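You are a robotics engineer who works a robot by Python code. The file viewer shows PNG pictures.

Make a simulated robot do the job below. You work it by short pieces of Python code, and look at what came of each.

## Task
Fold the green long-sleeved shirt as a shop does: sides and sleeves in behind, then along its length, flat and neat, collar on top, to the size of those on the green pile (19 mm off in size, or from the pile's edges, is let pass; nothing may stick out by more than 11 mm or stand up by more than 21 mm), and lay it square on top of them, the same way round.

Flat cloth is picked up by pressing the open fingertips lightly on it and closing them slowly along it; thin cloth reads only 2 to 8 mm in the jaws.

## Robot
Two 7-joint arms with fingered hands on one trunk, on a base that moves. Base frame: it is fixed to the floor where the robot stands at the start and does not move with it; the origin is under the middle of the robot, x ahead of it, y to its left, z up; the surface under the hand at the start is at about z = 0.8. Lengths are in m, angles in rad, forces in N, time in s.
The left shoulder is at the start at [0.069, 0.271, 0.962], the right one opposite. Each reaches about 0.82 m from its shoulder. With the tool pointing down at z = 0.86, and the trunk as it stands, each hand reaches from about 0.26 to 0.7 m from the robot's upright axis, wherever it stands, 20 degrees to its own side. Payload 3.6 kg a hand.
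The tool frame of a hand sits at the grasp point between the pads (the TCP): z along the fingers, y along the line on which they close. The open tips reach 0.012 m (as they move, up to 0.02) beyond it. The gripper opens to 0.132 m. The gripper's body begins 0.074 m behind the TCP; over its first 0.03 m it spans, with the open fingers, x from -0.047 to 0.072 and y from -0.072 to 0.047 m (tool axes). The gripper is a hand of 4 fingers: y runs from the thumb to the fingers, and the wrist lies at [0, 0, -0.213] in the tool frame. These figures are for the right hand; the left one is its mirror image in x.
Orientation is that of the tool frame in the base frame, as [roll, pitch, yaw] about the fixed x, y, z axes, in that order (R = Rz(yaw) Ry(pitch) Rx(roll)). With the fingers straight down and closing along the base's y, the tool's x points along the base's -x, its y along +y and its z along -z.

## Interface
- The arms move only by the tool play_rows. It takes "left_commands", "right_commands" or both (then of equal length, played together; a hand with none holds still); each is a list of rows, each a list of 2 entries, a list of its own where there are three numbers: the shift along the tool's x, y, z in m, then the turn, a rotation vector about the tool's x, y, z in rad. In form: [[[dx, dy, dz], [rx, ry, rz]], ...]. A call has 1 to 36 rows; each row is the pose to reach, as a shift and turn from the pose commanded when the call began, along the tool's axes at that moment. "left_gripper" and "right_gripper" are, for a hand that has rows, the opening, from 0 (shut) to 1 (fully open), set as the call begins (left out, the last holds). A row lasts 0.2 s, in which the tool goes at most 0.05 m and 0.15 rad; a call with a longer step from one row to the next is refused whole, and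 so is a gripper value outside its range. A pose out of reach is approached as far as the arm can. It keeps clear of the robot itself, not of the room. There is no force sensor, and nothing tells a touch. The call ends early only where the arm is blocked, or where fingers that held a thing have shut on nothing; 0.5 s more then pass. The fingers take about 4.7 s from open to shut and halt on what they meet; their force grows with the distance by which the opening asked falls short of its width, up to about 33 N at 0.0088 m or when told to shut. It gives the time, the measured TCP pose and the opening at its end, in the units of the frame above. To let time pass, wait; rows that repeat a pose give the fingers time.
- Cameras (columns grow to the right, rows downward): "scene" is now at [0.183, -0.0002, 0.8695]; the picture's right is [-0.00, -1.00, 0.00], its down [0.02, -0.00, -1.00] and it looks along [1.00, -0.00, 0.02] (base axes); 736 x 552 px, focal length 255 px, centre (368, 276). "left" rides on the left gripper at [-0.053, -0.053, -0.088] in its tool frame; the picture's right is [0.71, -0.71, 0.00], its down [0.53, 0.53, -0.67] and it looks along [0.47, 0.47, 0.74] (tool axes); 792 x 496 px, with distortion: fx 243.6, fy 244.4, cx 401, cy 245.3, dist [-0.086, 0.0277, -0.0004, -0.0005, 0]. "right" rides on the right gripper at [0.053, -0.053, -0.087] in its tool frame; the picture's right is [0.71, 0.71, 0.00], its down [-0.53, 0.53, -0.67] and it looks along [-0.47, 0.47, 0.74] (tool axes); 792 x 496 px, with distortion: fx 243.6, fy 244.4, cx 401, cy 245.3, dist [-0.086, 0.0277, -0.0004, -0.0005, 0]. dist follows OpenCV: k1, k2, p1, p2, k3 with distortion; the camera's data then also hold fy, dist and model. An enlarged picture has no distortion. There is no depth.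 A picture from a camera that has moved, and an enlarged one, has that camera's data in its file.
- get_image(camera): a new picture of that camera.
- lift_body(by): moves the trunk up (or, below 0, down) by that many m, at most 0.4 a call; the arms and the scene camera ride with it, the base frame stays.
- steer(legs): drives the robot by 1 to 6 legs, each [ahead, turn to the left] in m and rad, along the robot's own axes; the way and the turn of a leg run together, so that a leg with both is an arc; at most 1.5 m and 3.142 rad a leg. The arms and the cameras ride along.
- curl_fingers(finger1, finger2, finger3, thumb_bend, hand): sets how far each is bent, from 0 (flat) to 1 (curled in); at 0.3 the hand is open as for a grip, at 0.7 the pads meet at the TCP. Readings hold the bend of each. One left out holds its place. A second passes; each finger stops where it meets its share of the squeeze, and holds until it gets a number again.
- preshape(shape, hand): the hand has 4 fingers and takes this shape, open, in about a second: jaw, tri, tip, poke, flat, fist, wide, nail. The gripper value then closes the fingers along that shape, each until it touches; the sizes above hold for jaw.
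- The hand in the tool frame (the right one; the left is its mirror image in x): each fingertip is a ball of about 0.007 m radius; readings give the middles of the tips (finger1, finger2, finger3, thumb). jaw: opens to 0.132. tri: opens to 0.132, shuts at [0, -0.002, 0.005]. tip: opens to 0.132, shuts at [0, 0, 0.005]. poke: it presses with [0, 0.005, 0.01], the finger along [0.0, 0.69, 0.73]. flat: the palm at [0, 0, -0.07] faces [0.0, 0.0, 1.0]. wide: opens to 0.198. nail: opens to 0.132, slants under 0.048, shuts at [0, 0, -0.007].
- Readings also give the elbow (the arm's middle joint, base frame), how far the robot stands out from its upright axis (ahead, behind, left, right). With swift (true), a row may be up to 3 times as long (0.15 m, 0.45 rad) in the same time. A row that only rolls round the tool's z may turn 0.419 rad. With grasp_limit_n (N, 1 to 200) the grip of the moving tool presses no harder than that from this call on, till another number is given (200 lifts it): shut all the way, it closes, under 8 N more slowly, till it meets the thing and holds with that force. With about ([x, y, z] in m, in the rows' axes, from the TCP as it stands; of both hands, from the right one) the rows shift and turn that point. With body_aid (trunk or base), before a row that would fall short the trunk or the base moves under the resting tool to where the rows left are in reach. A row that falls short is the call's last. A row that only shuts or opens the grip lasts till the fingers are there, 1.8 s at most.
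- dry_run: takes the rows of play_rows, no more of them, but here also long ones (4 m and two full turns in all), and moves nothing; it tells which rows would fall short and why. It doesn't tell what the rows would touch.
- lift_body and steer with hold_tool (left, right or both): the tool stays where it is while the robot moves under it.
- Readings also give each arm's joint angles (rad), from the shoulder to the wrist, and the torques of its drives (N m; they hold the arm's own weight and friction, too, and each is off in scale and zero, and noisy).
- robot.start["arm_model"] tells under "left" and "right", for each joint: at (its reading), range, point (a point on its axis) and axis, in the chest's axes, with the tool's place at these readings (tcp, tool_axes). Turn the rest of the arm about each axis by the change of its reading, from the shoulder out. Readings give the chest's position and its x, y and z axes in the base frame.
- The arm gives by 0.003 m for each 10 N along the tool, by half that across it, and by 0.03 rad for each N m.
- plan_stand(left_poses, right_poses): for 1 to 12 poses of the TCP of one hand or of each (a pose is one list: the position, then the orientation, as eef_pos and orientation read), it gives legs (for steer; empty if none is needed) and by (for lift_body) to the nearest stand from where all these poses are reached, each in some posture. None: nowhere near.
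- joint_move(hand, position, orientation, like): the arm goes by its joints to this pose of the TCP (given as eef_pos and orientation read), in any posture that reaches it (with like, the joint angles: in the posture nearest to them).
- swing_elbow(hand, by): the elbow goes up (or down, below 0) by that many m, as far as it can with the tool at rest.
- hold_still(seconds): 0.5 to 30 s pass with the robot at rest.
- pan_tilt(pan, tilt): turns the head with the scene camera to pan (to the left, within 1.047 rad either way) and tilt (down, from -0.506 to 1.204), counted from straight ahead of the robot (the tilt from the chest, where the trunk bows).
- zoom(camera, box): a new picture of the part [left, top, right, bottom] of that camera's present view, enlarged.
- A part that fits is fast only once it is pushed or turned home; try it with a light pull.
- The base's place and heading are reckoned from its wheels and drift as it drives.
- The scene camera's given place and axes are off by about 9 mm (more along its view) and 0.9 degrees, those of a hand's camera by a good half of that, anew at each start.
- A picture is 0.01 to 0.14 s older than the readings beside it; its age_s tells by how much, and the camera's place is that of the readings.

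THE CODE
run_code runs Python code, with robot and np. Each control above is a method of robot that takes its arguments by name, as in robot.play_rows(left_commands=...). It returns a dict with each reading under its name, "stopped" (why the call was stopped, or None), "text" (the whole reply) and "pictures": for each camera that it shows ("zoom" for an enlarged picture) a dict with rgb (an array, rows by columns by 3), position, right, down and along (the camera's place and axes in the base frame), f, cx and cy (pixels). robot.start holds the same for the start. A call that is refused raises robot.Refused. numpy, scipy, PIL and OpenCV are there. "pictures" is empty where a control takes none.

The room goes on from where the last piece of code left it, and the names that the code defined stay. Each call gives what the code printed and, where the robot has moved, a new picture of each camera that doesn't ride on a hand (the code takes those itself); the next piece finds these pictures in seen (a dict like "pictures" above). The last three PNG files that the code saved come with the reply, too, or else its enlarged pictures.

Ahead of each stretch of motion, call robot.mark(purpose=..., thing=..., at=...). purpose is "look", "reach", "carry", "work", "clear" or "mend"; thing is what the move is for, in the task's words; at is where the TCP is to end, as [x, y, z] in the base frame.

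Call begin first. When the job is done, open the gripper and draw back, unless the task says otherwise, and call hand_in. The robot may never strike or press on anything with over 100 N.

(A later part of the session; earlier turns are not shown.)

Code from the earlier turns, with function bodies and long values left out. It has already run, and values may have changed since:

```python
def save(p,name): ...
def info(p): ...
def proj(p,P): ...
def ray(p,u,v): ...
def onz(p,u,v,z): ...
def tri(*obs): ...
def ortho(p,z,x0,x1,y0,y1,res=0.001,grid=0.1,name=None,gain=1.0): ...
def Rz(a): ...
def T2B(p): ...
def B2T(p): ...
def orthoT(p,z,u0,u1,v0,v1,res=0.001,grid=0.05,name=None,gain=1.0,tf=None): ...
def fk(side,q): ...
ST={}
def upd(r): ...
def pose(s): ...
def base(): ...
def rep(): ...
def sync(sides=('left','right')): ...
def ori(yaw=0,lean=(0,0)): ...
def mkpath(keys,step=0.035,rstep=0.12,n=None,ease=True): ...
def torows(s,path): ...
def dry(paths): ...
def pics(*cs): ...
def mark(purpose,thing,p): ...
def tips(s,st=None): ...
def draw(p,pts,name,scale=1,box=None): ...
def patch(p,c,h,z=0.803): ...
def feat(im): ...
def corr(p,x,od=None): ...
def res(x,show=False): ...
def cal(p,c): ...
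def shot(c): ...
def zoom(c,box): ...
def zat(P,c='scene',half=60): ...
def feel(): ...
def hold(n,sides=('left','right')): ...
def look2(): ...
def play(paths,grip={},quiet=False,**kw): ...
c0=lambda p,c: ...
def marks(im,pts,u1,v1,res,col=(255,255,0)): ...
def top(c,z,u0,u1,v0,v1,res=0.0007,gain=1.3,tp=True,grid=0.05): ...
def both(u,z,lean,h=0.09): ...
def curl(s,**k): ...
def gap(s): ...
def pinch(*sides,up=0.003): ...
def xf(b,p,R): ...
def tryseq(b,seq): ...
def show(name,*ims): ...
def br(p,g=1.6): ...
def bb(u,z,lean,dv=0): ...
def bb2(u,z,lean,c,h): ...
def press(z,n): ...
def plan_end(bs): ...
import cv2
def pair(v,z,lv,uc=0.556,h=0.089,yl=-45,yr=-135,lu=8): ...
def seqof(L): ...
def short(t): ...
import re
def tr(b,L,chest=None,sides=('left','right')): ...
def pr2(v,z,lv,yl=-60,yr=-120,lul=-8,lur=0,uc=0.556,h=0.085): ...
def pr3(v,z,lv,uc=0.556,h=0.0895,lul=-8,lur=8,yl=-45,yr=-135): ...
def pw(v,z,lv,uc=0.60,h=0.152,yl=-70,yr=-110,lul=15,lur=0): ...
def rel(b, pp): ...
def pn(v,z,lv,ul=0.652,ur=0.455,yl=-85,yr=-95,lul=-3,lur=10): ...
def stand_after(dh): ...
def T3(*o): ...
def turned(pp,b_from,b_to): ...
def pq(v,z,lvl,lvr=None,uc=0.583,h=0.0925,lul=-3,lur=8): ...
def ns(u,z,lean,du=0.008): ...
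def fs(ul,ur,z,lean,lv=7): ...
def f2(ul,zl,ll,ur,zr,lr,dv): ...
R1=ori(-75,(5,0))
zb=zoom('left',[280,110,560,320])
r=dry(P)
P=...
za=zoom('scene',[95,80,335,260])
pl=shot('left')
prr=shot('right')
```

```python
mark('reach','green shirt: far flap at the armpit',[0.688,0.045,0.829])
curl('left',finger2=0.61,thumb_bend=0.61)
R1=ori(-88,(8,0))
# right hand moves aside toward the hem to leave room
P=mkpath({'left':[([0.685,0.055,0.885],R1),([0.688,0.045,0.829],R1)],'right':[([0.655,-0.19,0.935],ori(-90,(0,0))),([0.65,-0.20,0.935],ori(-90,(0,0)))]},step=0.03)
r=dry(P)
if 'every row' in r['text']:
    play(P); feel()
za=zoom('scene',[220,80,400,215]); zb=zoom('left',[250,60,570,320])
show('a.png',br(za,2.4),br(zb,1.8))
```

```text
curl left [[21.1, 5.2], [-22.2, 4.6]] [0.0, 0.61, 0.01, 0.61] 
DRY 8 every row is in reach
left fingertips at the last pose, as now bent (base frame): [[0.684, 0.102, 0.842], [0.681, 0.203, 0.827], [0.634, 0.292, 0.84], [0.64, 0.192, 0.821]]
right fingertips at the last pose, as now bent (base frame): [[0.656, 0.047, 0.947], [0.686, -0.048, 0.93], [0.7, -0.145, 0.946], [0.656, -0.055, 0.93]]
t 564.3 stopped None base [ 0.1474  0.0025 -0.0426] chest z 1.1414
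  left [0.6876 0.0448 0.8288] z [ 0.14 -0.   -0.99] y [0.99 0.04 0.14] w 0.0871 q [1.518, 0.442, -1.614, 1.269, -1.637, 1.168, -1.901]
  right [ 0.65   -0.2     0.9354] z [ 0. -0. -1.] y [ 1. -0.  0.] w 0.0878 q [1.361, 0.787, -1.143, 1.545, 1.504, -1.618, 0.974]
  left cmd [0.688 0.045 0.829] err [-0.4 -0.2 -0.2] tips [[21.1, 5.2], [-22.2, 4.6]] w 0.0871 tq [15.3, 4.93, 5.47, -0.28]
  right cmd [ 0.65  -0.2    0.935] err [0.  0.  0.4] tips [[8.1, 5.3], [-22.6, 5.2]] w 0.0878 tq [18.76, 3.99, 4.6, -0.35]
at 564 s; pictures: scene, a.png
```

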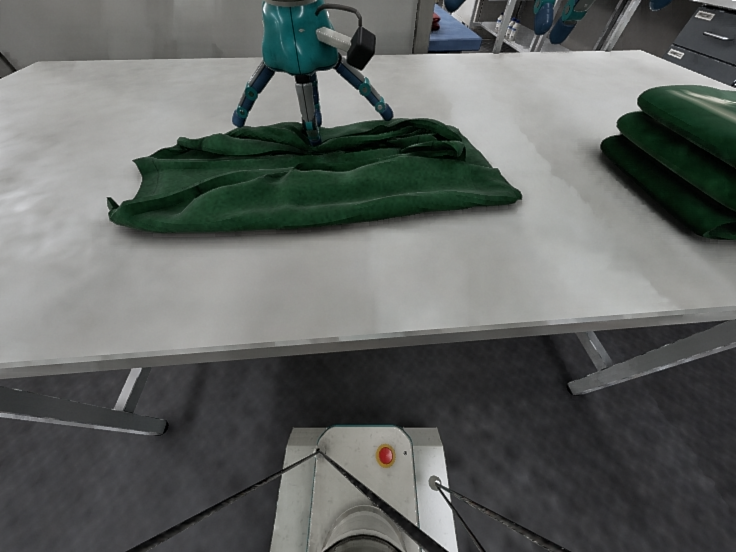

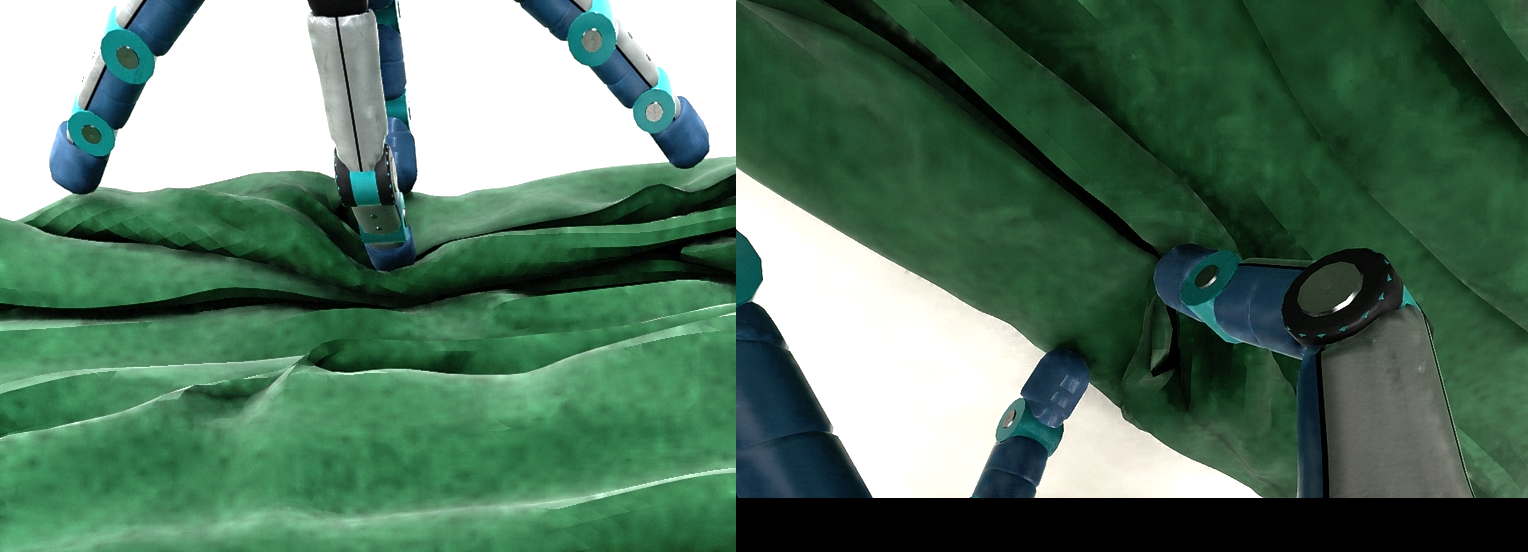

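```python
pinch('left')
mark('work','green shirt: fold far flap deeper',[0.658,0.045,0.829])
P=mkpath({'left':[([0.675,0.045,0.836],ori(-88,(14,0))),([0.657,0.045,0.830],ori(-88,(22,0)))]},step=0.01,rstep=0.07)
play(P); print(gap('left'))
za=zoom('scene',[150,70,450,260]); pl=shot('left')
show('a.png',br(za,2.2),br(pl,1.8))
show('c.png',top(pl,0.815,0.45,0.80,-0.10,0.32,res=0.0005,gain=1.8))
```

```text
curl left [[7.3, 1.0], [-0.6, 1.3]] [0.0, 0.72, 0.01, 0.71] 
gaps [np.float64(0.0079)]
t 566.8 stopped None base [ 0.1474  0.0025 -0.0426] chest z 1.1413
  left [0.6569 0.0447 0.8307] z [ 0.37 -0.   -0.93] y [0.93 0.04 0.37] w 0.0842 q [1.56, 0.515, -1.716, 1.639, -2.007, 1.115, -1.447]
  right [ 0.6501 -0.1999  0.9352] z [ 0. -0. -1.] y [ 1. -0.  0.] w 0.0878 q [1.361, 0.785, -1.143, 1.545, 1.504, -1.618, 0.974]
0.007151223671512449
at 567 s; pictures: scene, a.png, c.png
```

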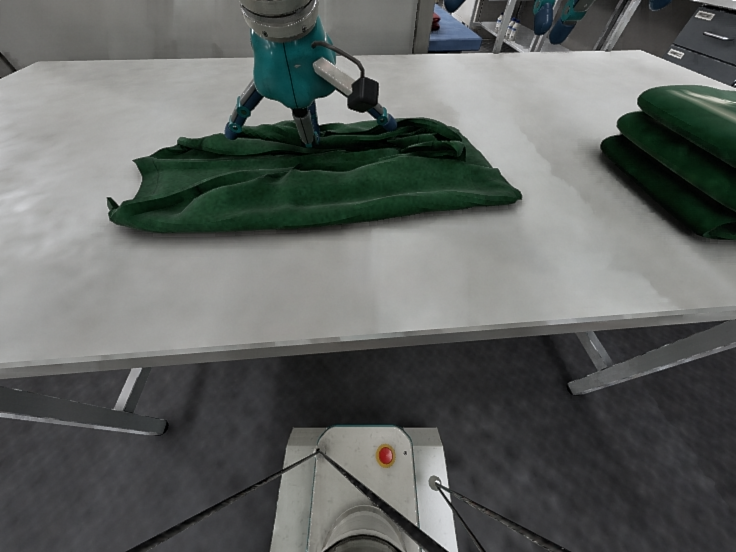

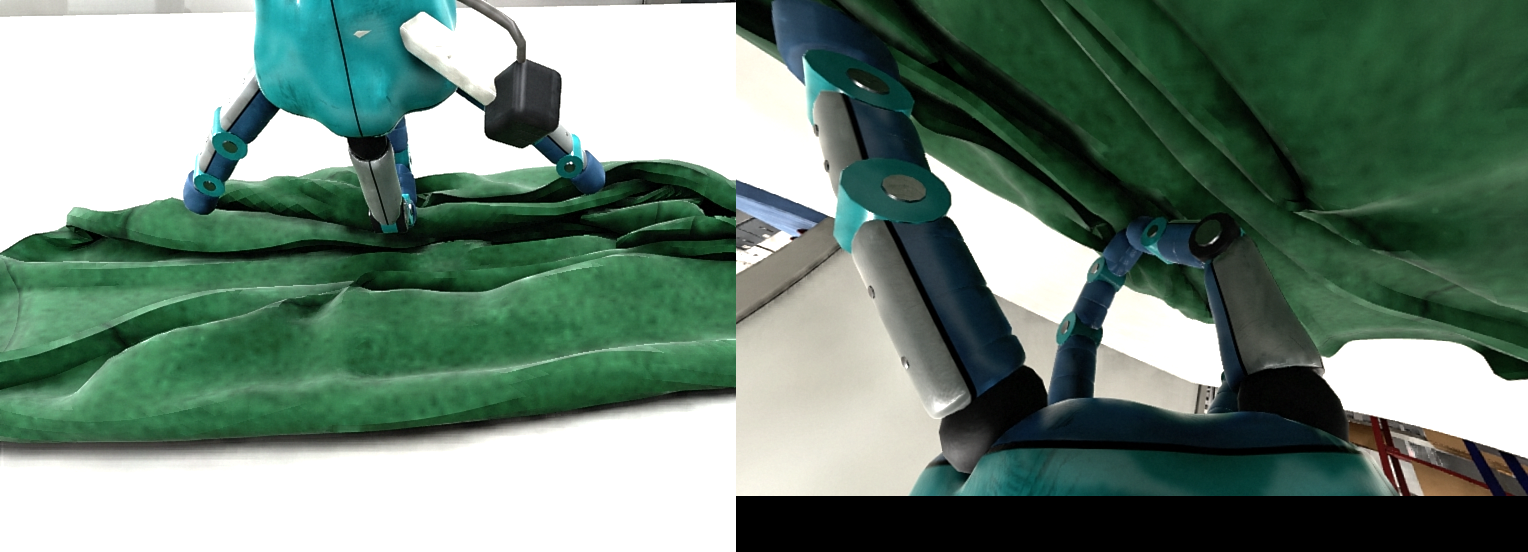

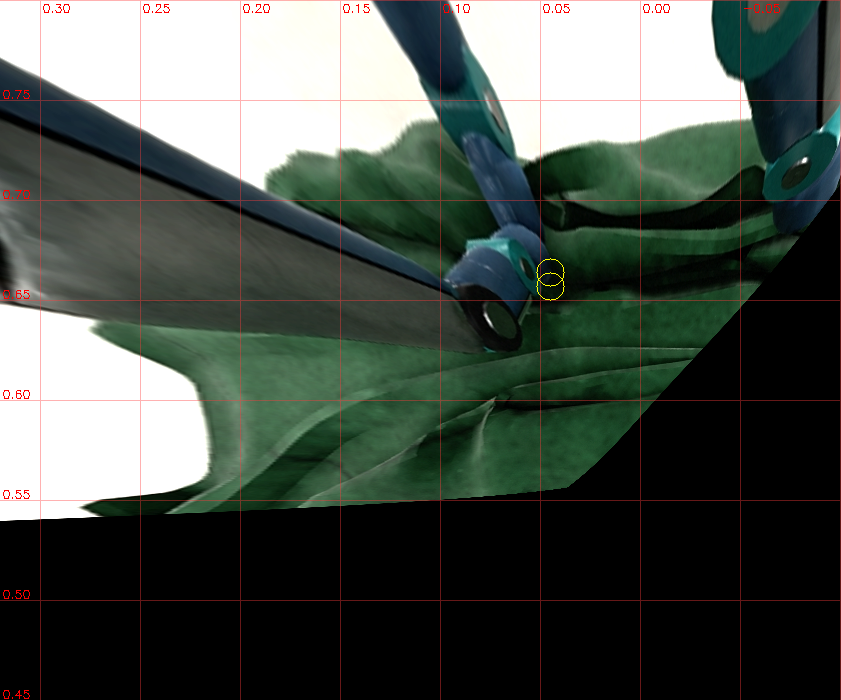

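```python
mark('mend','green shirt: far flap at the armpit',[0.686,0.04,0.820])
R1=ori(-88,(6,0))
play(mkpath({'left':[([0.672,0.043,0.855],ori(-88,(12,0))),([0.686,0.04,0.85],R1)]},step=0.02),quiet=True)
curl('left',finger2=0.61,thumb_bend=0.61)
play(mkpath({'left':[([0.686,0.04,0.820],R1)]},step=0.015),quiet=True); feel()
pinch('left')
za=zoom('scene',[220,80,400,215]); zb=zoom('left',[250,60,570,320])
show('a.png',br(za,2.4),br(zb,1.8))
```

```text
curl left [[20.8, 5.8], [-20.9, 5.0]] [0.0, 0.61, 0.01, 0.61] 
  left cmd [0.686 0.04  0.82 ] err [-0.4 -0.5  1.5] tips [[21.6, 4.9], [-19.6, 5.3]] w 0.0865 tq [13.34, 3.96, 4.66, -0.96]
  right cmd [ 0.65  -0.2    0.935] err [-0.4  0.2  0.6] tips [[8.1, 5.3], [-22.6, 5.2]] w 0.0878 tq [18.76, 4.16, 4.63, -0.28]
 curl left [[12.0, 3.9], [-1.2, 2.4]] [0.0, 0.67, 0.01, 0.71] 
gaps [np.float64(0.0133)]
at 571 s; pictures: scene, a.png
```

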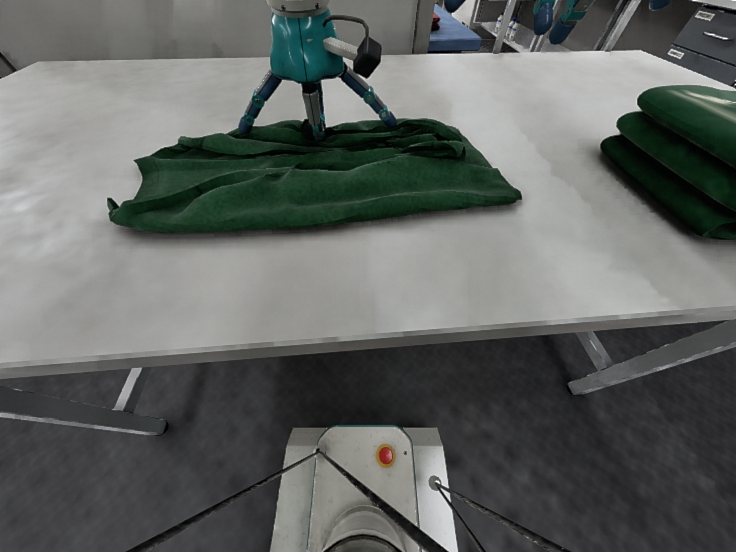

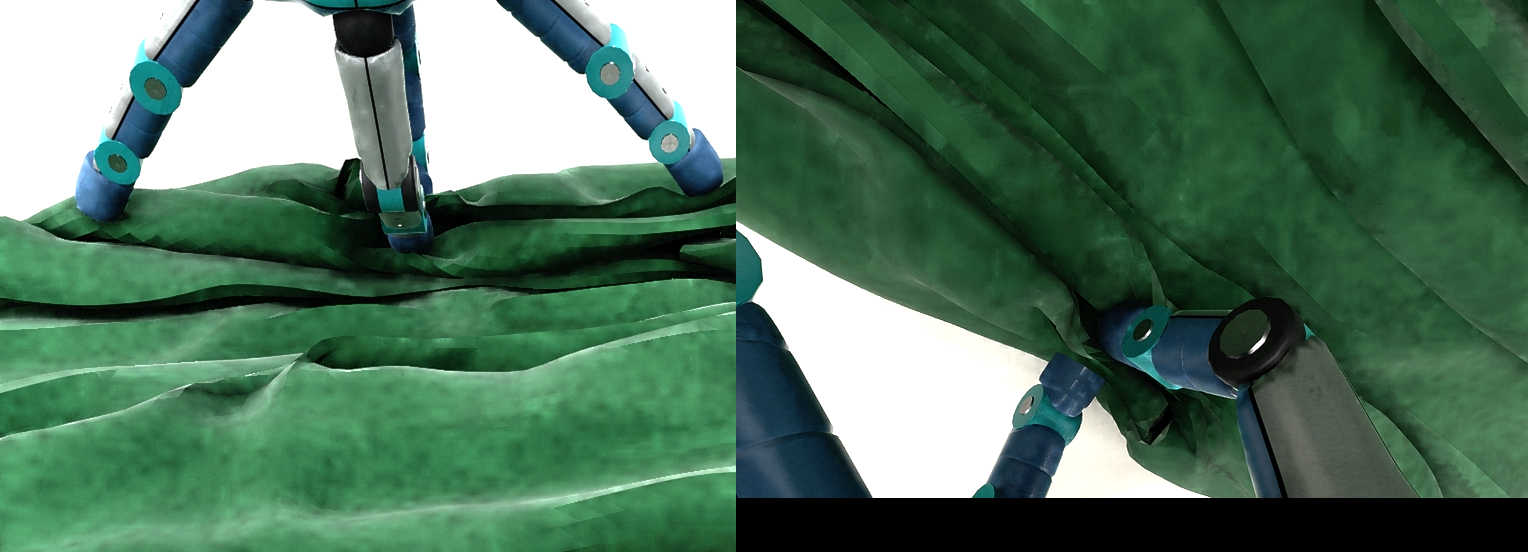

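```python
mark('work','green shirt: fold far flap deeper',[0.654,0.04,0.829])
P=mkpath({'left':[([0.678,0.04,0.834],ori(-88,(12,0))),([0.653,0.04,0.830],ori(-88,(22,0)))]},step=0.01,rstep=0.07)
play(P); print(gap('left'))
mark('clear','green shirt: far flap',[0.645,0.06,0.94])
curl('left',thumb_bend=0.62,finger2=0.69)
P=mkpath({'left':[([0.65,0.04,0.828],ori(-88,(8,0))),([0.648,0.042,0.86],ori(-88,(3,0))),([0.645,0.06,0.95],ori(-85,(0,0)))]},step=0.025,rstep=0.11)
play(P)
ps=shot('scene'); za=zoom('scene',[95,60,535,300]); pl=shot('left'); prr=shot('right')
show('a.png',br(za,2.2),br(pl,1.6))
show('c.png',top(pl,0.815,0.45,0.80,-0.15,0.32,res=0.0005,gain=1.8),top(prr,0.815,0.45,0.80,-0.25,0.05,res=0.0005,gain=1.8))
```

```text
t 572.4 stopped None base [ 0.1474  0.0025 -0.0426] chest z 1.1415
  left [0.6523 0.0402 0.8302] z [ 0.38 -0.   -0.93] y [0.93 0.04 0.38] w 0.0842 q [1.588, 0.497, -1.751, 1.642, -1.993, 1.096, -1.414]
  right [ 0.6501 -0.1999  0.9352] z [ 0. -0. -1.] y [ 1. -0.  0.] w 0.0878 q [1.361, 0.785, -1.143, 1.545, 1.504, -1.618, 0.974]
0.014046351839534706
 curl left [[8.9, 5.1], [-20.0, 4.6]] [0.0, 0.68, 0.01, 0.61] 
t 575.6 stopped None base [ 0.1474  0.0025 -0.0426] chest z 1.1415
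  left [0.6451 0.0592 0.9504] z [-0. -0. -1.] y [ 1.    0.08 -0.  ] w 0.0865 q [1.698, 0.613, -1.52, 1.464, -1.367, 1.381, -1.855]
  right [ 0.6501 -0.1999  0.9352] z [ 0. -0. -1.] y [ 1. -0.  0.] w 0.0878 q [1.361, 0.785, -1.143, 1.545, 1.504, -1.618, 0.974]
at 576 s; pictures: scene, a.png, c.png
```

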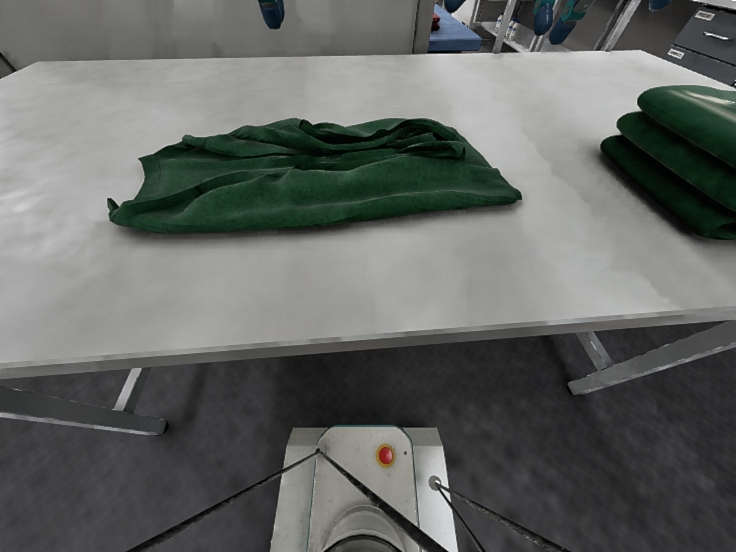

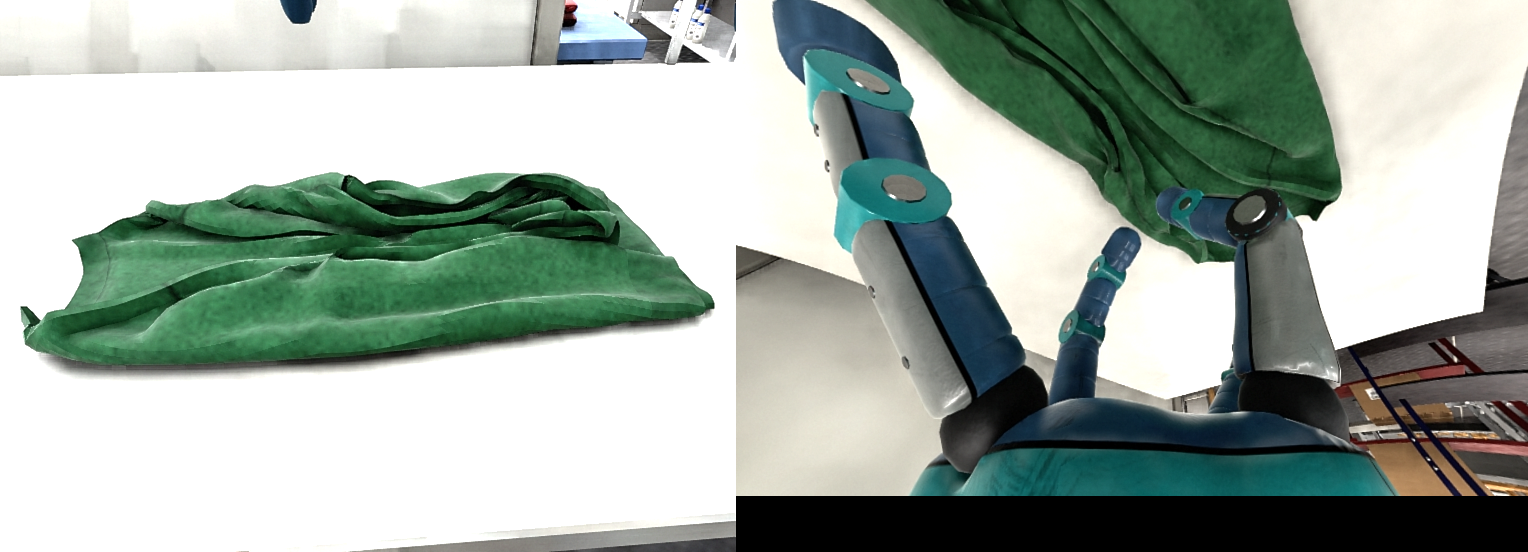

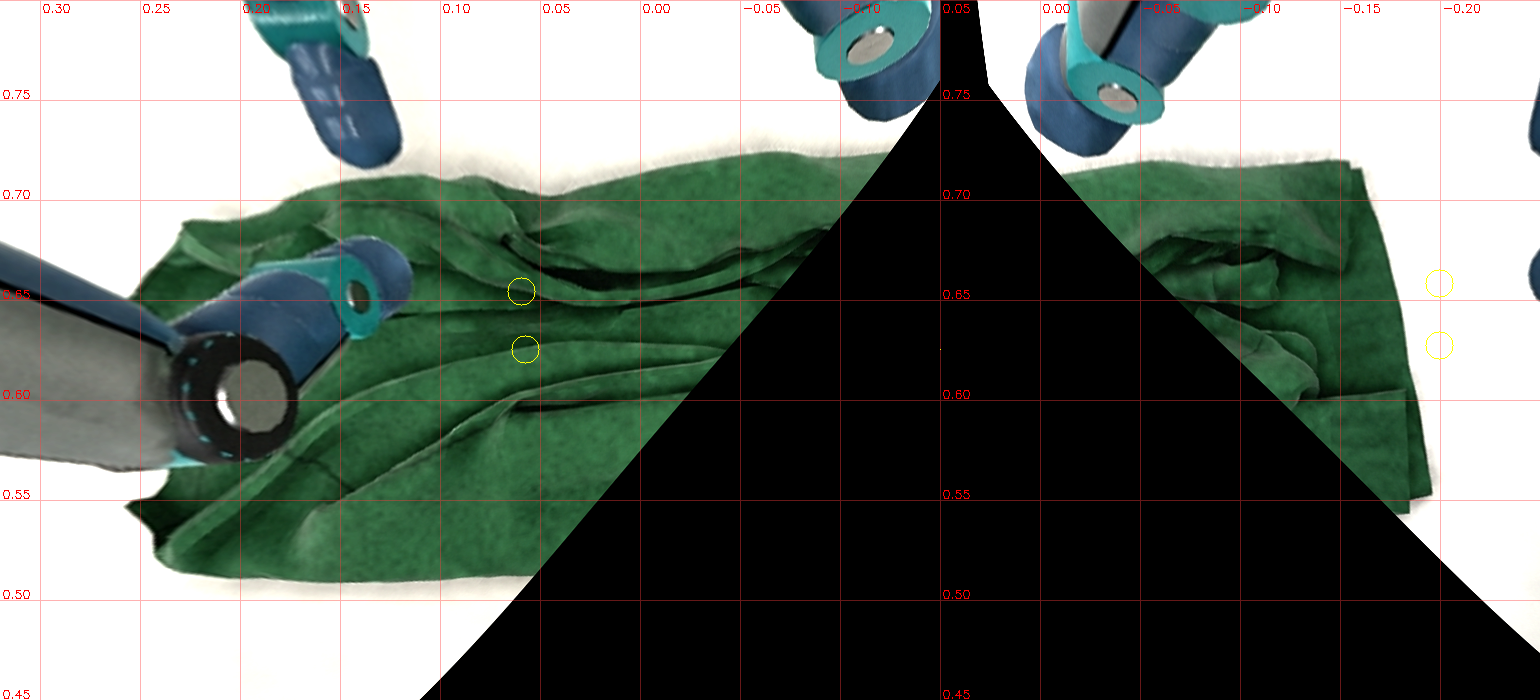

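```python
from scipy import ndimage as ndi
def Tq(p):
    q=dict(p)
    for k in ('position','right','down','along'): q[k]=B2T(p[k])
    return q
def tiles(cam,box,nx,ny):
    x0,y0,x1,y1=box; w=(x1-x0)/nx; h=(y1-y0)/ny; out=[]
    for i in range(nx):
        for j in range(ny):
            W,H=(736,552) if cam=='scene' else (792,496)
            b=[max(0,x0+i*w-6),max(0,y0+j*h-6),min(W,x0+(i+1)*w+6),min(H,y0+(j+1)*h+6)]
            out.append(zoom(cam,b))
    return out
def samp(view,P):
    out=np.full(P.shape[:2],np.nan,np.float32); 
    for p in view:
        if '_g' not in p:
            rgb=p['rgb'].astype(np.float32); g=rgb[...,1]
            m=(rgb[...,1]>1.25*rgb[...,0])&(rgb[...,1]>1.15*rgb[...,2])&(g>8)
            L=np.log(cv2.GaussianBlur(g,(0,0),1.0)+4); L[~m]=np.nan; p['_g']=L; p['_q']=Tq(p)
        xy=proj(p['_q'],P).astype(np.float32); xy=np.nan_to_num(xy,nan=-10)
        s=cv2.remap(p['_g'],xy[...,0],xy[...,1],cv2.INTER_LINEAR,borderMode=cv2.BORDER_CONSTANT,borderValue=np.nan)
        out=np.where(np.isnan(out),s,out)
    return out
def sweep(A,B,u0,u1,v0,v1,zs,res=0.001,sh=3.0,sw=7,offB=(0,0,0)):
    U,V=np.meshgrid(np.arange(u1,u0,-res),np.arange(v1,v0,-res),indexing='ij'); S=[]
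    G=lambda x,s: cv2.GaussianBlur(x,(0,0),s)
    for z in zs:
        P=np.stack([U,V,np.full_like(U,z)],-1); a=samp(A,P); b=samp(B,P+offB)
        m=(np.isfinite(a)&np.isfinite(b)).astype(np.float32); a=np.nan_to_num(a)*m; b=np.nan_to_num(b)*m
        w=G(m,sh)+1e-4; a=(a-G(a,sh)/w)*m; b=(b-G(b,sh)/w)*m
        a=np.tanh(a/0.05); b=np.tanh(b/0.05)
        c=G(a*b,sw)/np.sqrt(G(a*a,sw)*G(b*b,sw)+1e-5)*np.minimum(1,G(m,sw)*1.5)
        S.append(c)
    S=np.array(S); return np.array(zs)[S.argmax(0)],S.max(0),U,V
def hshow(H,C,U,V,z0,z1,thr=0.3,sc=2):
    im=cv2.applyColorMap(np.clip((H-z0)/(z1-z0)*255,0,255).astype(np.uint8),cv2.COLORMAP_JET)[...,::-1].copy(); im[C<thr]=40
    im=cv2.resize(im,None,fx=sc,fy=sc,interpolation=cv2.INTER_NEAREST); res=abs(U[1,0]-U[0,0])/sc
    for u in np.arange(np.ceil(U.min()/0.05)*0.05,U.max(),0.05):
        y=int((U.max()-u)/res); cv2.line(im,(0,y),(im.shape[1],y),(255,255,255),1); cv2.putText(im,'%.2f'%u,(2,y-2),0,0.4,(255,255,255))
    for v in np.arange(np.ceil(V.min()/0.05)*0.05,V.max(),0.05):
        x=int((V.max()-v)/res); cv2.line(im,(x,0),(x,im.shape[0]),(255,255,255),1); cv2.putText(im,'%.2f'%v,(x+2,10),0,0.4,(255,255,255))
    bar=cv2.applyColorMap(np.linspace(255,0,im.shape[0]).astype(np.uint8)[:,None].repeat(50,1),cv2.COLORMAP_JET)[...,::-1].copy()
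    for z in np.arange(np.ceil(z0*100)/100,z1,0.01): cv2.putText(bar,'%.2f'%z,(4,int((z1-z)/(z1-z0)*im.shape[0])),0,0.45,(0,0,0))
    return np.hstack([im,bar])
VS=tiles('scene',[100,105,530,245],3,1); VL=tiles('left',[130,0,620,270],3,2); VR=tiles('right',[200,0,700,200],3,2)
zs=np.arange(0.798,0.862,0.001)
H,C,U,V=sweep(VS,VL,0.48,0.75,-0.22,0.30,zs)
H2,C2,_,_=sweep(VS,VR,0.48,0.75,-0.22,0.30,zs)
Hm=np.where(C2>C,H2,H); Cm=np.maximum(C,C2)
show('a.png',hshow(Hm,Cm,U,V,0.80,0.86,0.25)); print(np.percentile(Cm[Cm>0],[25,50,75,90]))
```

```text
[0.004  0.1689 0.2956 0.3969]
at 576 s; pictures: a.png
```

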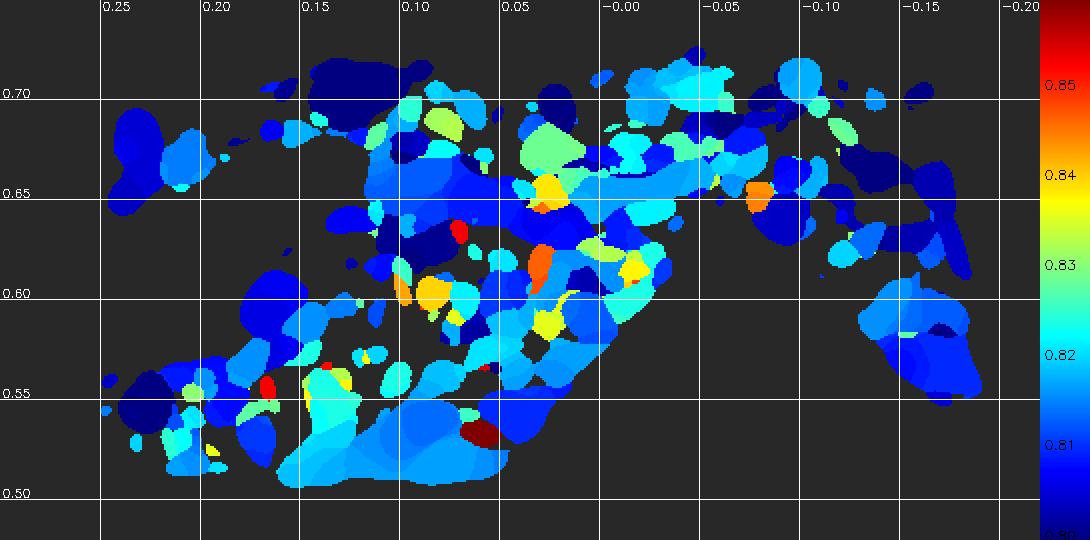

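```python
def best(A,B,box,zs,offs,**k):
    R=[]
    for o in offs:
        H,C,U,V=sweep(A,B,*box,zs,offB=o,**k); R.append((np.mean(np.clip(C-0.3,0,1)),o,H,C))
    print([(round(r[0]*1000,1),r[1]) for r in R]); R.sort(key=lambda r:-r[0]); return R[0][2],R[0][3],U,V,R
box=(0.48,0.75,-0.22,0.30)
H,C,U,V,R1_=best(VS,VL,box,zs,[(0,d,0) for d in (-0.004,-0.003,-0.002,-0.001,0.001,0.002,0.003,0.004)])
H2,C2,_,_,R2_=best(VS,VR,box,zs,[(0,d,0) for d in (-0.004,-0.003,-0.002,-0.001,0.001,0.002,0.003,0.004)])
Hm=np.where(C2>C,H2,H); Cm=np.maximum(C,C2)
show('a.png',hshow(Hm,Cm,U,V,0.80,0.86,0.3))
```

```text
[(np.float32(10.5), (0, -0.004, 0)), (np.float32(11.2), (0, -0.003, 0)), (np.float32(11.9), (0, -0.002, 0)), (np.float32(14.0), (0, -0.001, 0)), (np.float32(14.9), (0, 0.001, 0)), (np.float32(12.9), (0, 0.002, 0)), (np.float32(11.9), (0, 0.003, 0)), (np.float32(11.4), (0, 0.004, 0))]
[(np.float32(1.4), (0, -0.004, 0)), (np.float32(1.7), (0, -0.003, 0)), (np.float32(1.9), (0, -0.002, 0)), (np.float32(2.2), (0, -0.001, 0)), (np.float32(3.7), (0, 0.001, 0)), (np.float32(3.1), (0, 0.002, 0)), (np.float32(2.5), (0, 0.003, 0)), (np.float32(2.2), (0, 0.004, 0))]
at 576 s; pictures: a.png
```

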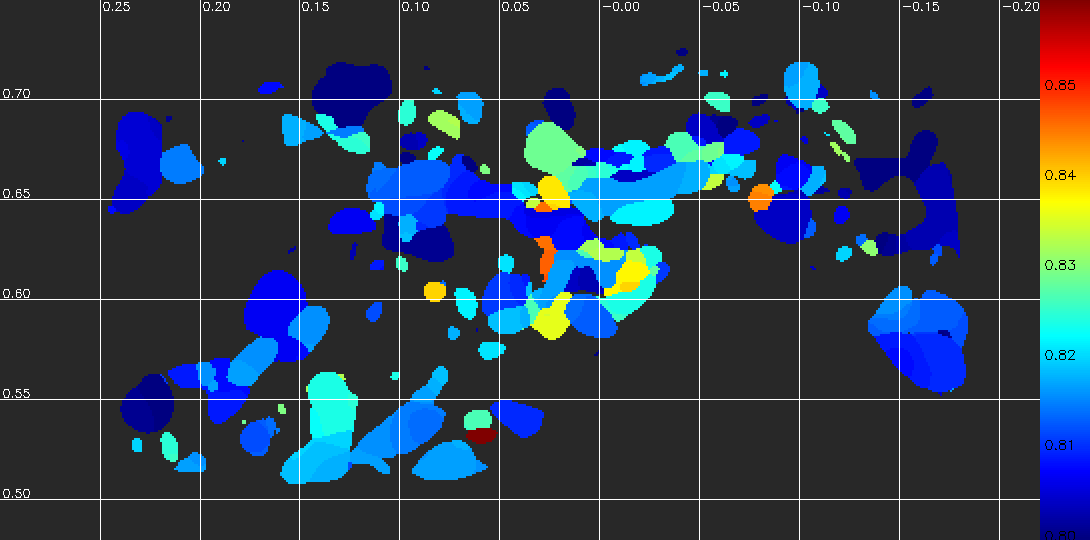

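```python
z1=zoom('scene',[250,100,370,190]); z2=zoom('left',[290,90,450,210]); z3=zoom('scene',[360,100,480,190]); z4=zoom('right',[360,20,520,140])
show('a.png',br(z1,2.4),br(z2,2.0)); show('b.png',br(z3,2.4),br(z4,2.0))
```

```text
at 576 s; pictures: a.png, b.png
```

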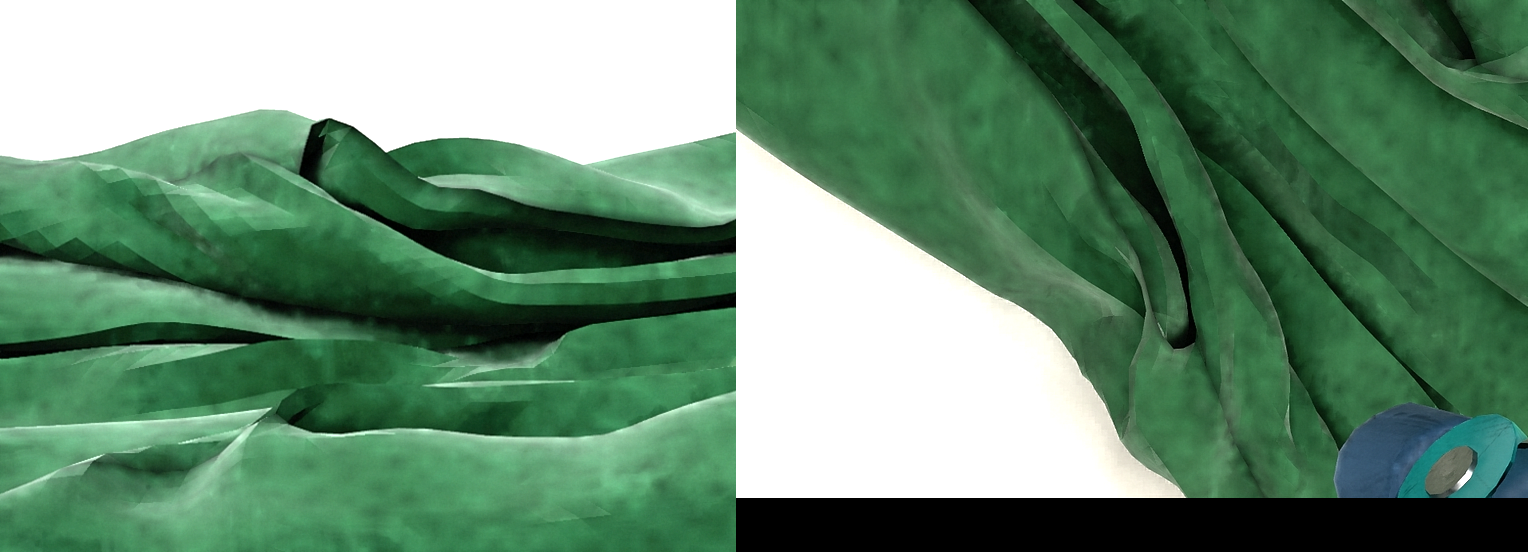

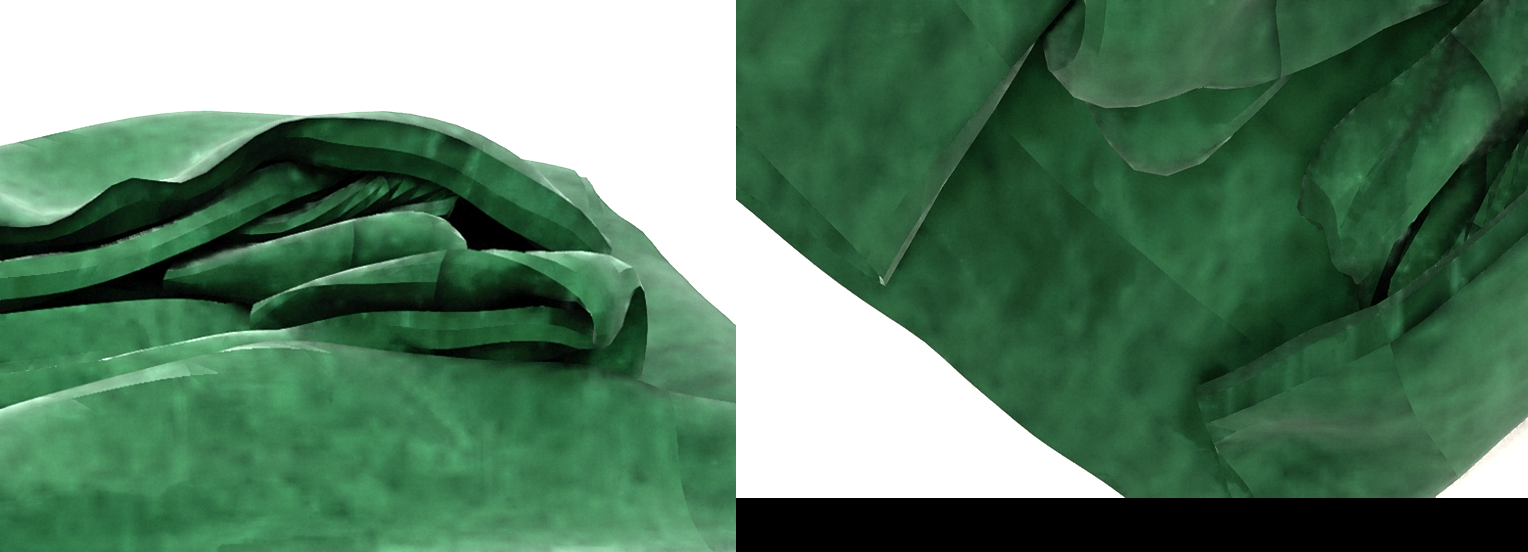

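```python
print('far armpit',T3((z1,325,122),(z2,445,345)))
print('near armpit',T3((z1,285,410),(z2,730,65)))
print('flap at hem seam',T3((z3,480,150),(z4,658,345)))
print('flap corner',T3((z3,608,245),(z4,465,385)))
print('near cuff tip',T3((z3,625,270),(z4,370,100)), T3((z3,445,253),(z4,545,75)))
print('far cuff',T3((z3,460,230),(z4,575,190)))
# silhouette of the arch, if at u=0.675
for x,y in ((300,118),(380,112),(200,112)):
    o,d=ray(Tq(z3),x,y); print([ (o+d*(u-o[0])/d[0]).round(3) for u in (0.675,0.69)])
print(B2T(z3['position']))
```

```text
far armpit (array([0.6717, 0.0593, 0.8409]), [0.0021, 0.0021])
near armpit (array([0.5971, 0.0615, 0.8208]), [0.0003, 0.0003])
flap at hem seam (array([ 0.6787, -0.1205,  0.8294]), [0.0011, 0.0011])
flap corner (array([ 0.6634, -0.1497,  0.8155]), [0.0005, 0.0005])
near cuff tip (array([ 0.614 , -0.1358,  0.8348]), [0.0007, 0.0007]) (array([ 0.6338, -0.1095,  0.8271]), [0.0044, 0.0044])
far cuff (array([ 0.6505, -0.115 ,  0.8243]), [0.0028, 0.0028])
[array([ 0.675, -0.08 ,  0.838]), array([ 0.69 , -0.083,  0.831])]
[array([ 0.675, -0.097,  0.839]), array([ 0.69 , -0.101,  0.832])]
[array([ 0.675, -0.058,  0.839]), array([ 0.69 , -0.06 ,  0.833])]
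[ 0.3153 -0.0095  0.9884]
at 576 s; pictures: none, as the robot has not moved
```

```python
print({k:v for k,v in ST.items() if 'stand' in k or 'out' in k})
import time
def PP(ul,vl,ur,vr,z,lv,yl=-60,yr=-120,lul=-8,lur=0,lvr=None):
    return ([ul,vl,z],ori(yl,(lul,lv))),([ur,vr,z],ori(yr,(lur,lv if lvr is None else lvr)))
KB=[PP(0.704,-0.138,0.558,-0.163,0.88,10),PP(0.704,-0.138,0.558,-0.163,0.812,10),PP(0.645,-0.24,0.497,-0.255,0.86,0),PP(0.642,-0.33,0.494,-0.335,0.925,-5),PP(0.647,-0.545,0.499,-0.55,0.92,-20),PP(0.647,-0.555,0.499,-0.56,0.893,-20)]
t0=time.time()
for b in ([0.24,-0.06,-52],[0.24,-0.06,-45],[0.24,-0.06,-40],[0.24,-0.03,-48],[0.24,-0.1,-35],[0.24,-0.12,-30],[0.24,0.0,-52]):
    print(b,tr(b,KB,chest=1.15))
print(time.time()-t0)
```

```text
{'stands out': [0.56, 0.26, 0.4, 0.48], "left joints allow a turn about the tool's z of": [1.047, -5.411], "right joints allow a turn about the tool's z of": [2.094, -3.84]}
[0.24, -0.06, -52] r[1, 2] e robot's body 0.028/0.017
[0.24, -0.06, -45] l[5, 6] m is stretched 0.01/0.017
[0.24, -0.06, -40] l[5, 6] m is stretched 0.043/0.052
[0.24, -0.03, -48] l[5, 6] m is stretched 0.028/0.035
[0.24, -0.1, -35] l[5, 6] e robot's body 0.029/0.035
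[0.24, -0.12, -30] l[5, 6] e robot's body 0.04/0.052
[0.24, 0.0, -52] l[5, 6] m is stretched 0.04/0.052
2.9500815868377686
at 576 s; pictures: scene
```

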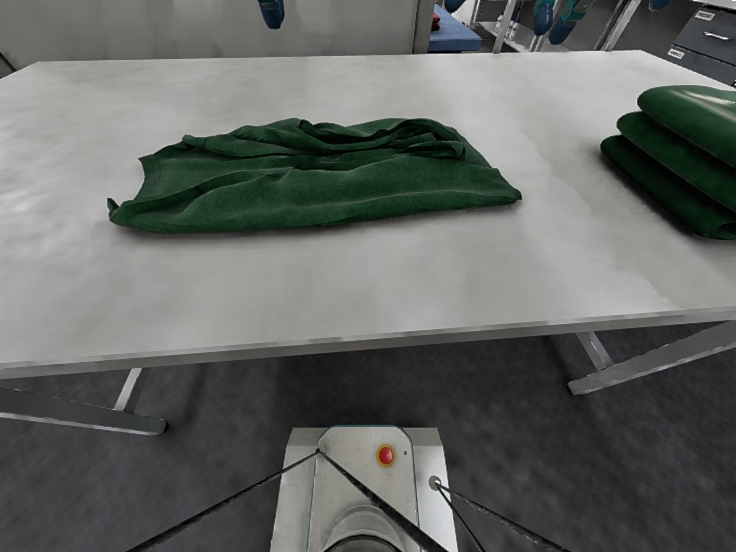

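```python
ps=shot('scene')
for nm,(x,y) in {'foot R end':(572,388),'foot R far':(735,335),'leg R':(600,365),'foot L end':(165,428)}.items():
    print(nm,[B2T(onz(ps,x,y,z)).round(3).tolist() for z in (0.0,0.05)])
for nm,(x,y) in {'base FL':(292,429),'base FR':(438,429),'base L':(271,550),'base R':(457,550),'nose':(366,426)}.items():
    print(nm,[B2T(onz(ps,x,y,z)).round(3).tolist() for z in (0.1,0.2,0.3)])
print(robot.start['text'][:1500])
show('a.png',br(zoom('scene',[380,270,736,537]),1.6))
```

```text
foot R end [[0.493, -0.764, 0.0], [0.484, -0.726, 0.05]]
foot R far [[0.663, -1.541, -0.0], [0.646, -1.464, 0.05]]
leg R [[0.569, -0.914, 0.0], [0.556, -0.868, 0.05]]
foot L end [[0.431, 0.66, 0.0], [0.426, 0.626, 0.05]]
base FL [[0.4, 0.212, 0.1], [0.39, 0.187, 0.2], [0.381, 0.162, 0.3]]
base FR [[0.38, -0.226, 0.1], [0.373, -0.201, 0.2], [0.366, -0.177, 0.3]]
base L [[0.149, 0.23, 0.1], [0.167, 0.203, 0.2], [0.186, 0.176, 0.3]]
base R [[0.128, -0.22, 0.1], [0.149, -0.196, 0.2], [0.17, -0.172, 0.3]]
nose [[0.398, -0.01, 0.1], [0.389, -0.01, 0.2], [0.379, -0.01, 0.3]]
time: 0.0
left_eef_pos: [0.365, 0.3369, 1.1045]
left_orientation: [-3.141, 0.0, 3.141]
left_grip_width: 0.132
left_shape: jaw
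left_bend: [0.3, 0.3, 0.3, 0.3]
left_fingertips: [[-0.0729, 0.0, 0.0051], [0.0004, 0.0728, 0.0056], [0.0737, 0.0002, 0.0049], [0.0002, -0.0728, 0.0051]]
left_joint angles: [2.918, 1.414, -2.019, 1.562, -0.778, 2.016, -0.876]
left_joint torques: [6.69, -5.31, 4.08, -2.82, -0.01, -0.04, -0.03]
left_elbow: [0.158, 0.482, 1.176]
right_eef_pos: [0.4553, -0.0156, 1.1092]
right_orientation: [3.133, -0.002, 3.138]
right_grip_width: 0.132
right_shape: jaw
right_bend: [0.3, 0.3, 0.3, 0.3]
right_fingertips: [[0.0723, 0.0003, 0.0047], [-0.0008, 0.0724, 0.0051], [-0.0725, 0.0002, 0.0049], [-0.0002, -0.073, 0.0057]]
right_joint angles: [2.717, 0.394, -2.025, 0.682, 2.705, -1.923, -0.785]
right_joint torques: [14.56, 6.04, 0.79, -3.01, 0.16, 0.11, 0.26]
right_elbow: [0.2601, -0.1918, 1.1981]
trunk travel left (down, up): [-0.205, 0.471]
robot x, y, heading: [0.0006, -0.0007, -0.005]
stands out: [0.53, 0.25, 0.56, 0.34]
chest position: [0.0392, 0.0001, 0.9277]
chest axes: [[0.983, 0.0, -0.1834], [0.0, 1.0, -0.0001], [0.1834, 0.0, 0.983]]
head pan, tilt: [-0.002, -0.026]
at 576 s; pictures: a.png
```

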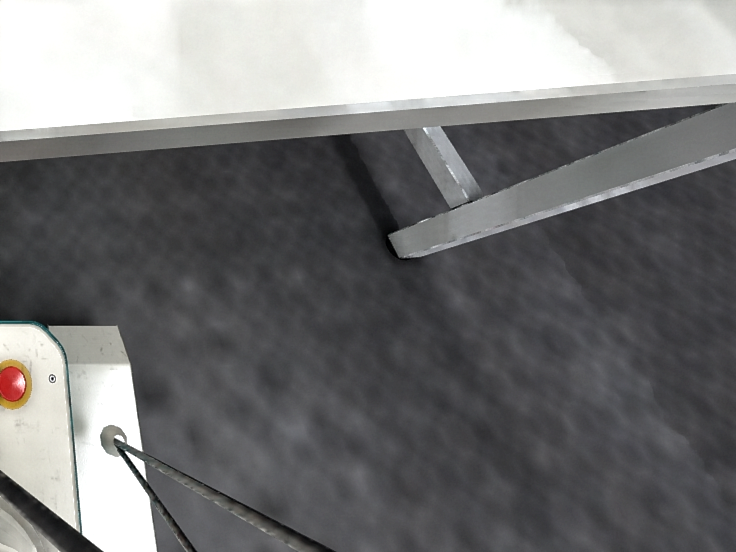

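```python
def short_of(t):
    if t=='OK': return 0.0
    m=re.findall(r'([\d.]+)/([\d.]+)',t)
    return max([float(a)+0.1*float(b) for a,b in m]) if m else 9
Kpick=[PP(0.704,-0.138,0.558,-0.163,0.88,5,lur=5),PP(0.704,-0.138,0.558,-0.163,0.812,5,lur=5,lvr=8)]
Kplace=[PP(0.645,-0.24,0.497,-0.255,0.86,0),PP(0.642,-0.33,0.494,-0.335,0.925,-5),PP(0.647,-0.545,0.499,-0.55,0.92,-12,lul=-4),PP(0.647,-0.555,0.499,-0.56,0.895,-12,lul=-4)]
res_=[]
for ch in (1.08,1.15):
  for bv in (-0.04,-0.08,-0.12,-0.16):
    row=[]
    for h in (-35,-40,-45,-50,-55):
        t=tr([0.25,bv,h],Kpick+Kplace,chest=ch); res_.append((short_of(t),ch,bv,h,t)); row.append('%s%.3f'%(t[0],short_of(t)))
    print(ch,bv,row)
res_.sort(); print(*res_[:6],sep='\n')
```

```text
1.08 -0.04 ['l0.125', 'l0.092', 'l0.058', 'l0.025', 'l0.022']
1.08 -0.08 ['l0.078', 'l0.041', 'l0.007', 'r0.027', 'r0.057']
1.08 -0.12 ['l0.029', 'l0.008', 'r0.036', 'r0.066', 'r0.095']
1.08 -0.16 ['r0.020', 'r0.049', 'r0.077', 'r0.104', 'r0.133']
1.15 -0.04 ['l0.125', 'l0.092', 'l0.058', 'l0.028', 'l0.021']
1.15 -0.08 ['l0.078', 'l0.041', 'l0.008', 'r0.025', 'r0.057']
1.15 -0.12 ['l0.029', 'l0.012', 'r0.035', 'r0.064', 'r0.094']
1.15 -0.16 ['r0.018', 'r0.047', 'r0.076', 'r0.105', 'r0.130']
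(0.007, 1.08, -0.08, -45, 'l[5, 6] m is stretched 0.007/0.0')
(0.008, 1.08, -0.12, -40, "l[6] e robot's body 0.008/0.0; r[1] e robot's body 0.006/0.0")
(0.008, 1.15, -0.08, -45, 'l[5, 6] m is stretched 0.008/0.0')
(0.012, 1.15, -0.12, -40, "l[6] e robot's body 0.012/0.0; r[1] e robot's body 0.004/0.0")
(0.018, 1.15, -0.16, -35, "r[1, 2] e robot's body 0.018/0.0")
(0.02, 1.08, -0.16, -35, "r[1, 2] e robot's body 0.02/0.0")
at 576 s; pictures: scene
```

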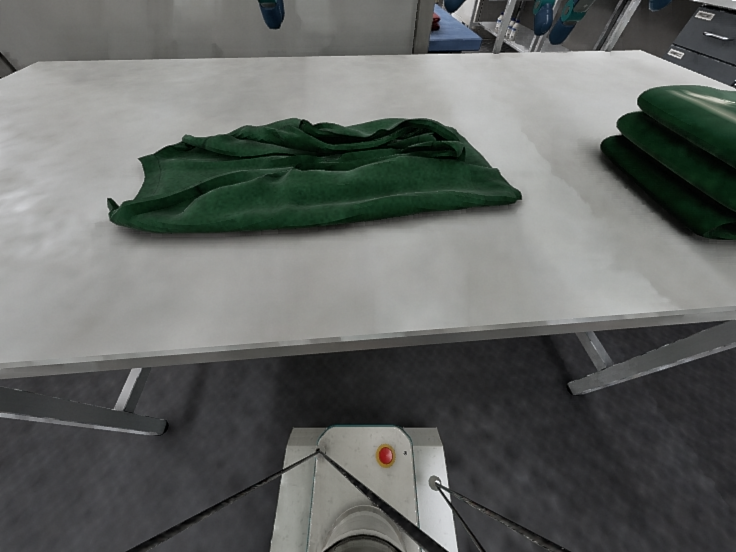

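```python
def PQ(ul,vl,ur,vr,z,lvl,lvr,yl=-15,yr=-15,lul=-3,lur=3):
    return ([ul,vl,z],ori(yl,(lul,lvl))),([ur,vr,z],ori(yr,(lur,lvr)))
def seqs(yl,yr,le=-22):
    k=dict(yl=yl,yr=yr)
    hem=[PQ(0.698,-0.15,0.563,-0.178,0.88,0,8,**k),PQ(0.698,-0.15,0.563,-0.178,0.812,0,8,**k),PQ(0.635,-0.24,0.498,-0.255,0.86,-5,0,**k),PQ(0.635,-0.33,0.497,-0.335,0.925,-10,-5,**k),PQ(0.64,-0.57,0.502,-0.575,0.92,le,le/2,**k),PQ(0.64,-0.58,0.502,-0.585,0.895,le,le/2,**k)]
    sh=[PQ(0.635,-0.17,0.49,-0.17,0.88,-5,5,**k),PQ(0.635,-0.17,0.49,-0.17,0.812,-5,5,**k),PQ(0.635,-0.3,0.49,-0.3,1.06,-5,0,**k),PQ(0.635,-0.42,0.49,-0.42,1.09,-10,0,**k),PQ(0.64,-0.57,0.495,-0.575,0.93,le,le/2,**k)]
    return hem,sh
for yl,yr in ((-15,-15),(-25,-25),(0,0),(15,15),(-20,20)):
    hem,sh=seqs(yl,yr)
    for b in ([0.25,-0.07,-46],):
        print(yl,yr,b,'hem',tr(b,hem,chest=1.14),'| sh',tr(b,sh,chest=1.14))
```

```text
-15 -15 [0.25, -0.07, -46] hem l[6] e robot's body 0.022/0.0 | sh OK
-25 -25 [0.25, -0.07, -46] hem l[6] e robot's body 0.022/0.0 | sh OK
0 0 [0.25, -0.07, -46] hem l[6] e robot's body 0.022/0.0 | sh OK
15 15 [0.25, -0.07, -46] hem l[6] e robot's body 0.022/0.0 | sh OK
-20 20 [0.25, -0.07, -46] hem l[6] e robot's body 0.022/0.0 | sh OK
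at 576 s; pictures: scene
```

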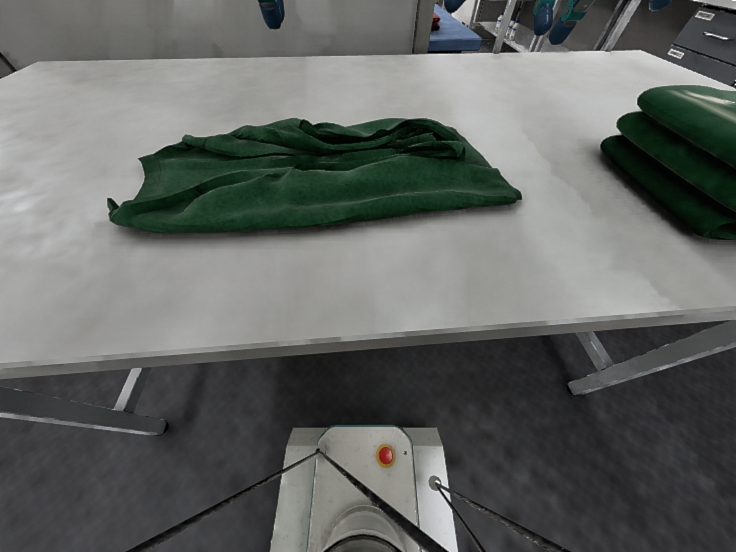

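```python
hem,sh=seqs(-18,-18,le=-20)
for ch in (1.10,1.18):
  for bv in (-0.05,-0.07,-0.09):
    row=[]
    for h in (-44,-47,-50,-53):
        a=tr([0.25,bv,h],hem,chest=ch); b=tr([0.25,bv,h],sh,chest=ch); row.append('%s%.3f/%s%.3f'%(a[:4],short_of(a),b[:4],short_of(b)))
    print(ch,bv,row)
```

```text
1.1 -0.05 ['l[5,0.045/l[5]0.078', 'l[5,0.025/l[5]0.042', 'l[5,0.004/l[5]0.006', 'r[1,0.005/OK0.000']
1.1 -0.07 ['l[5,0.020/l[5]0.032', 'l[6]0.022/OK0.000', 'r[2]0.035/OK0.000', 'r[1,0.028/OK0.000']
1.1 -0.09 ['l[6]0.012/OK0.000', 'OK0.000/OK0.000', 'r[1,0.026/OK0.000', 'r[1,0.051/r[1,0.006']
1.18 -0.05 ['l[5,0.051/l[5]0.071', 'l[5,0.031/l[5]0.041', 'l[5,0.011/l[5]0.013', 'l[6]0.015/OK0.000']
1.18 -0.07 ['l[5,0.025/l[5]0.032', 'l[5,0.005/l[5]0.004', 'l[6]0.071/OK0.000', 'r[1,0.032/OK0.000']
1.18 -0.09 ['l[6]0.026/OK0.000', 'r[2]0.065/OK0.000', 'r[1,0.029/OK0.000', 'r[1,0.054/r[1,0.006']
at 576 s; pictures: scene
```

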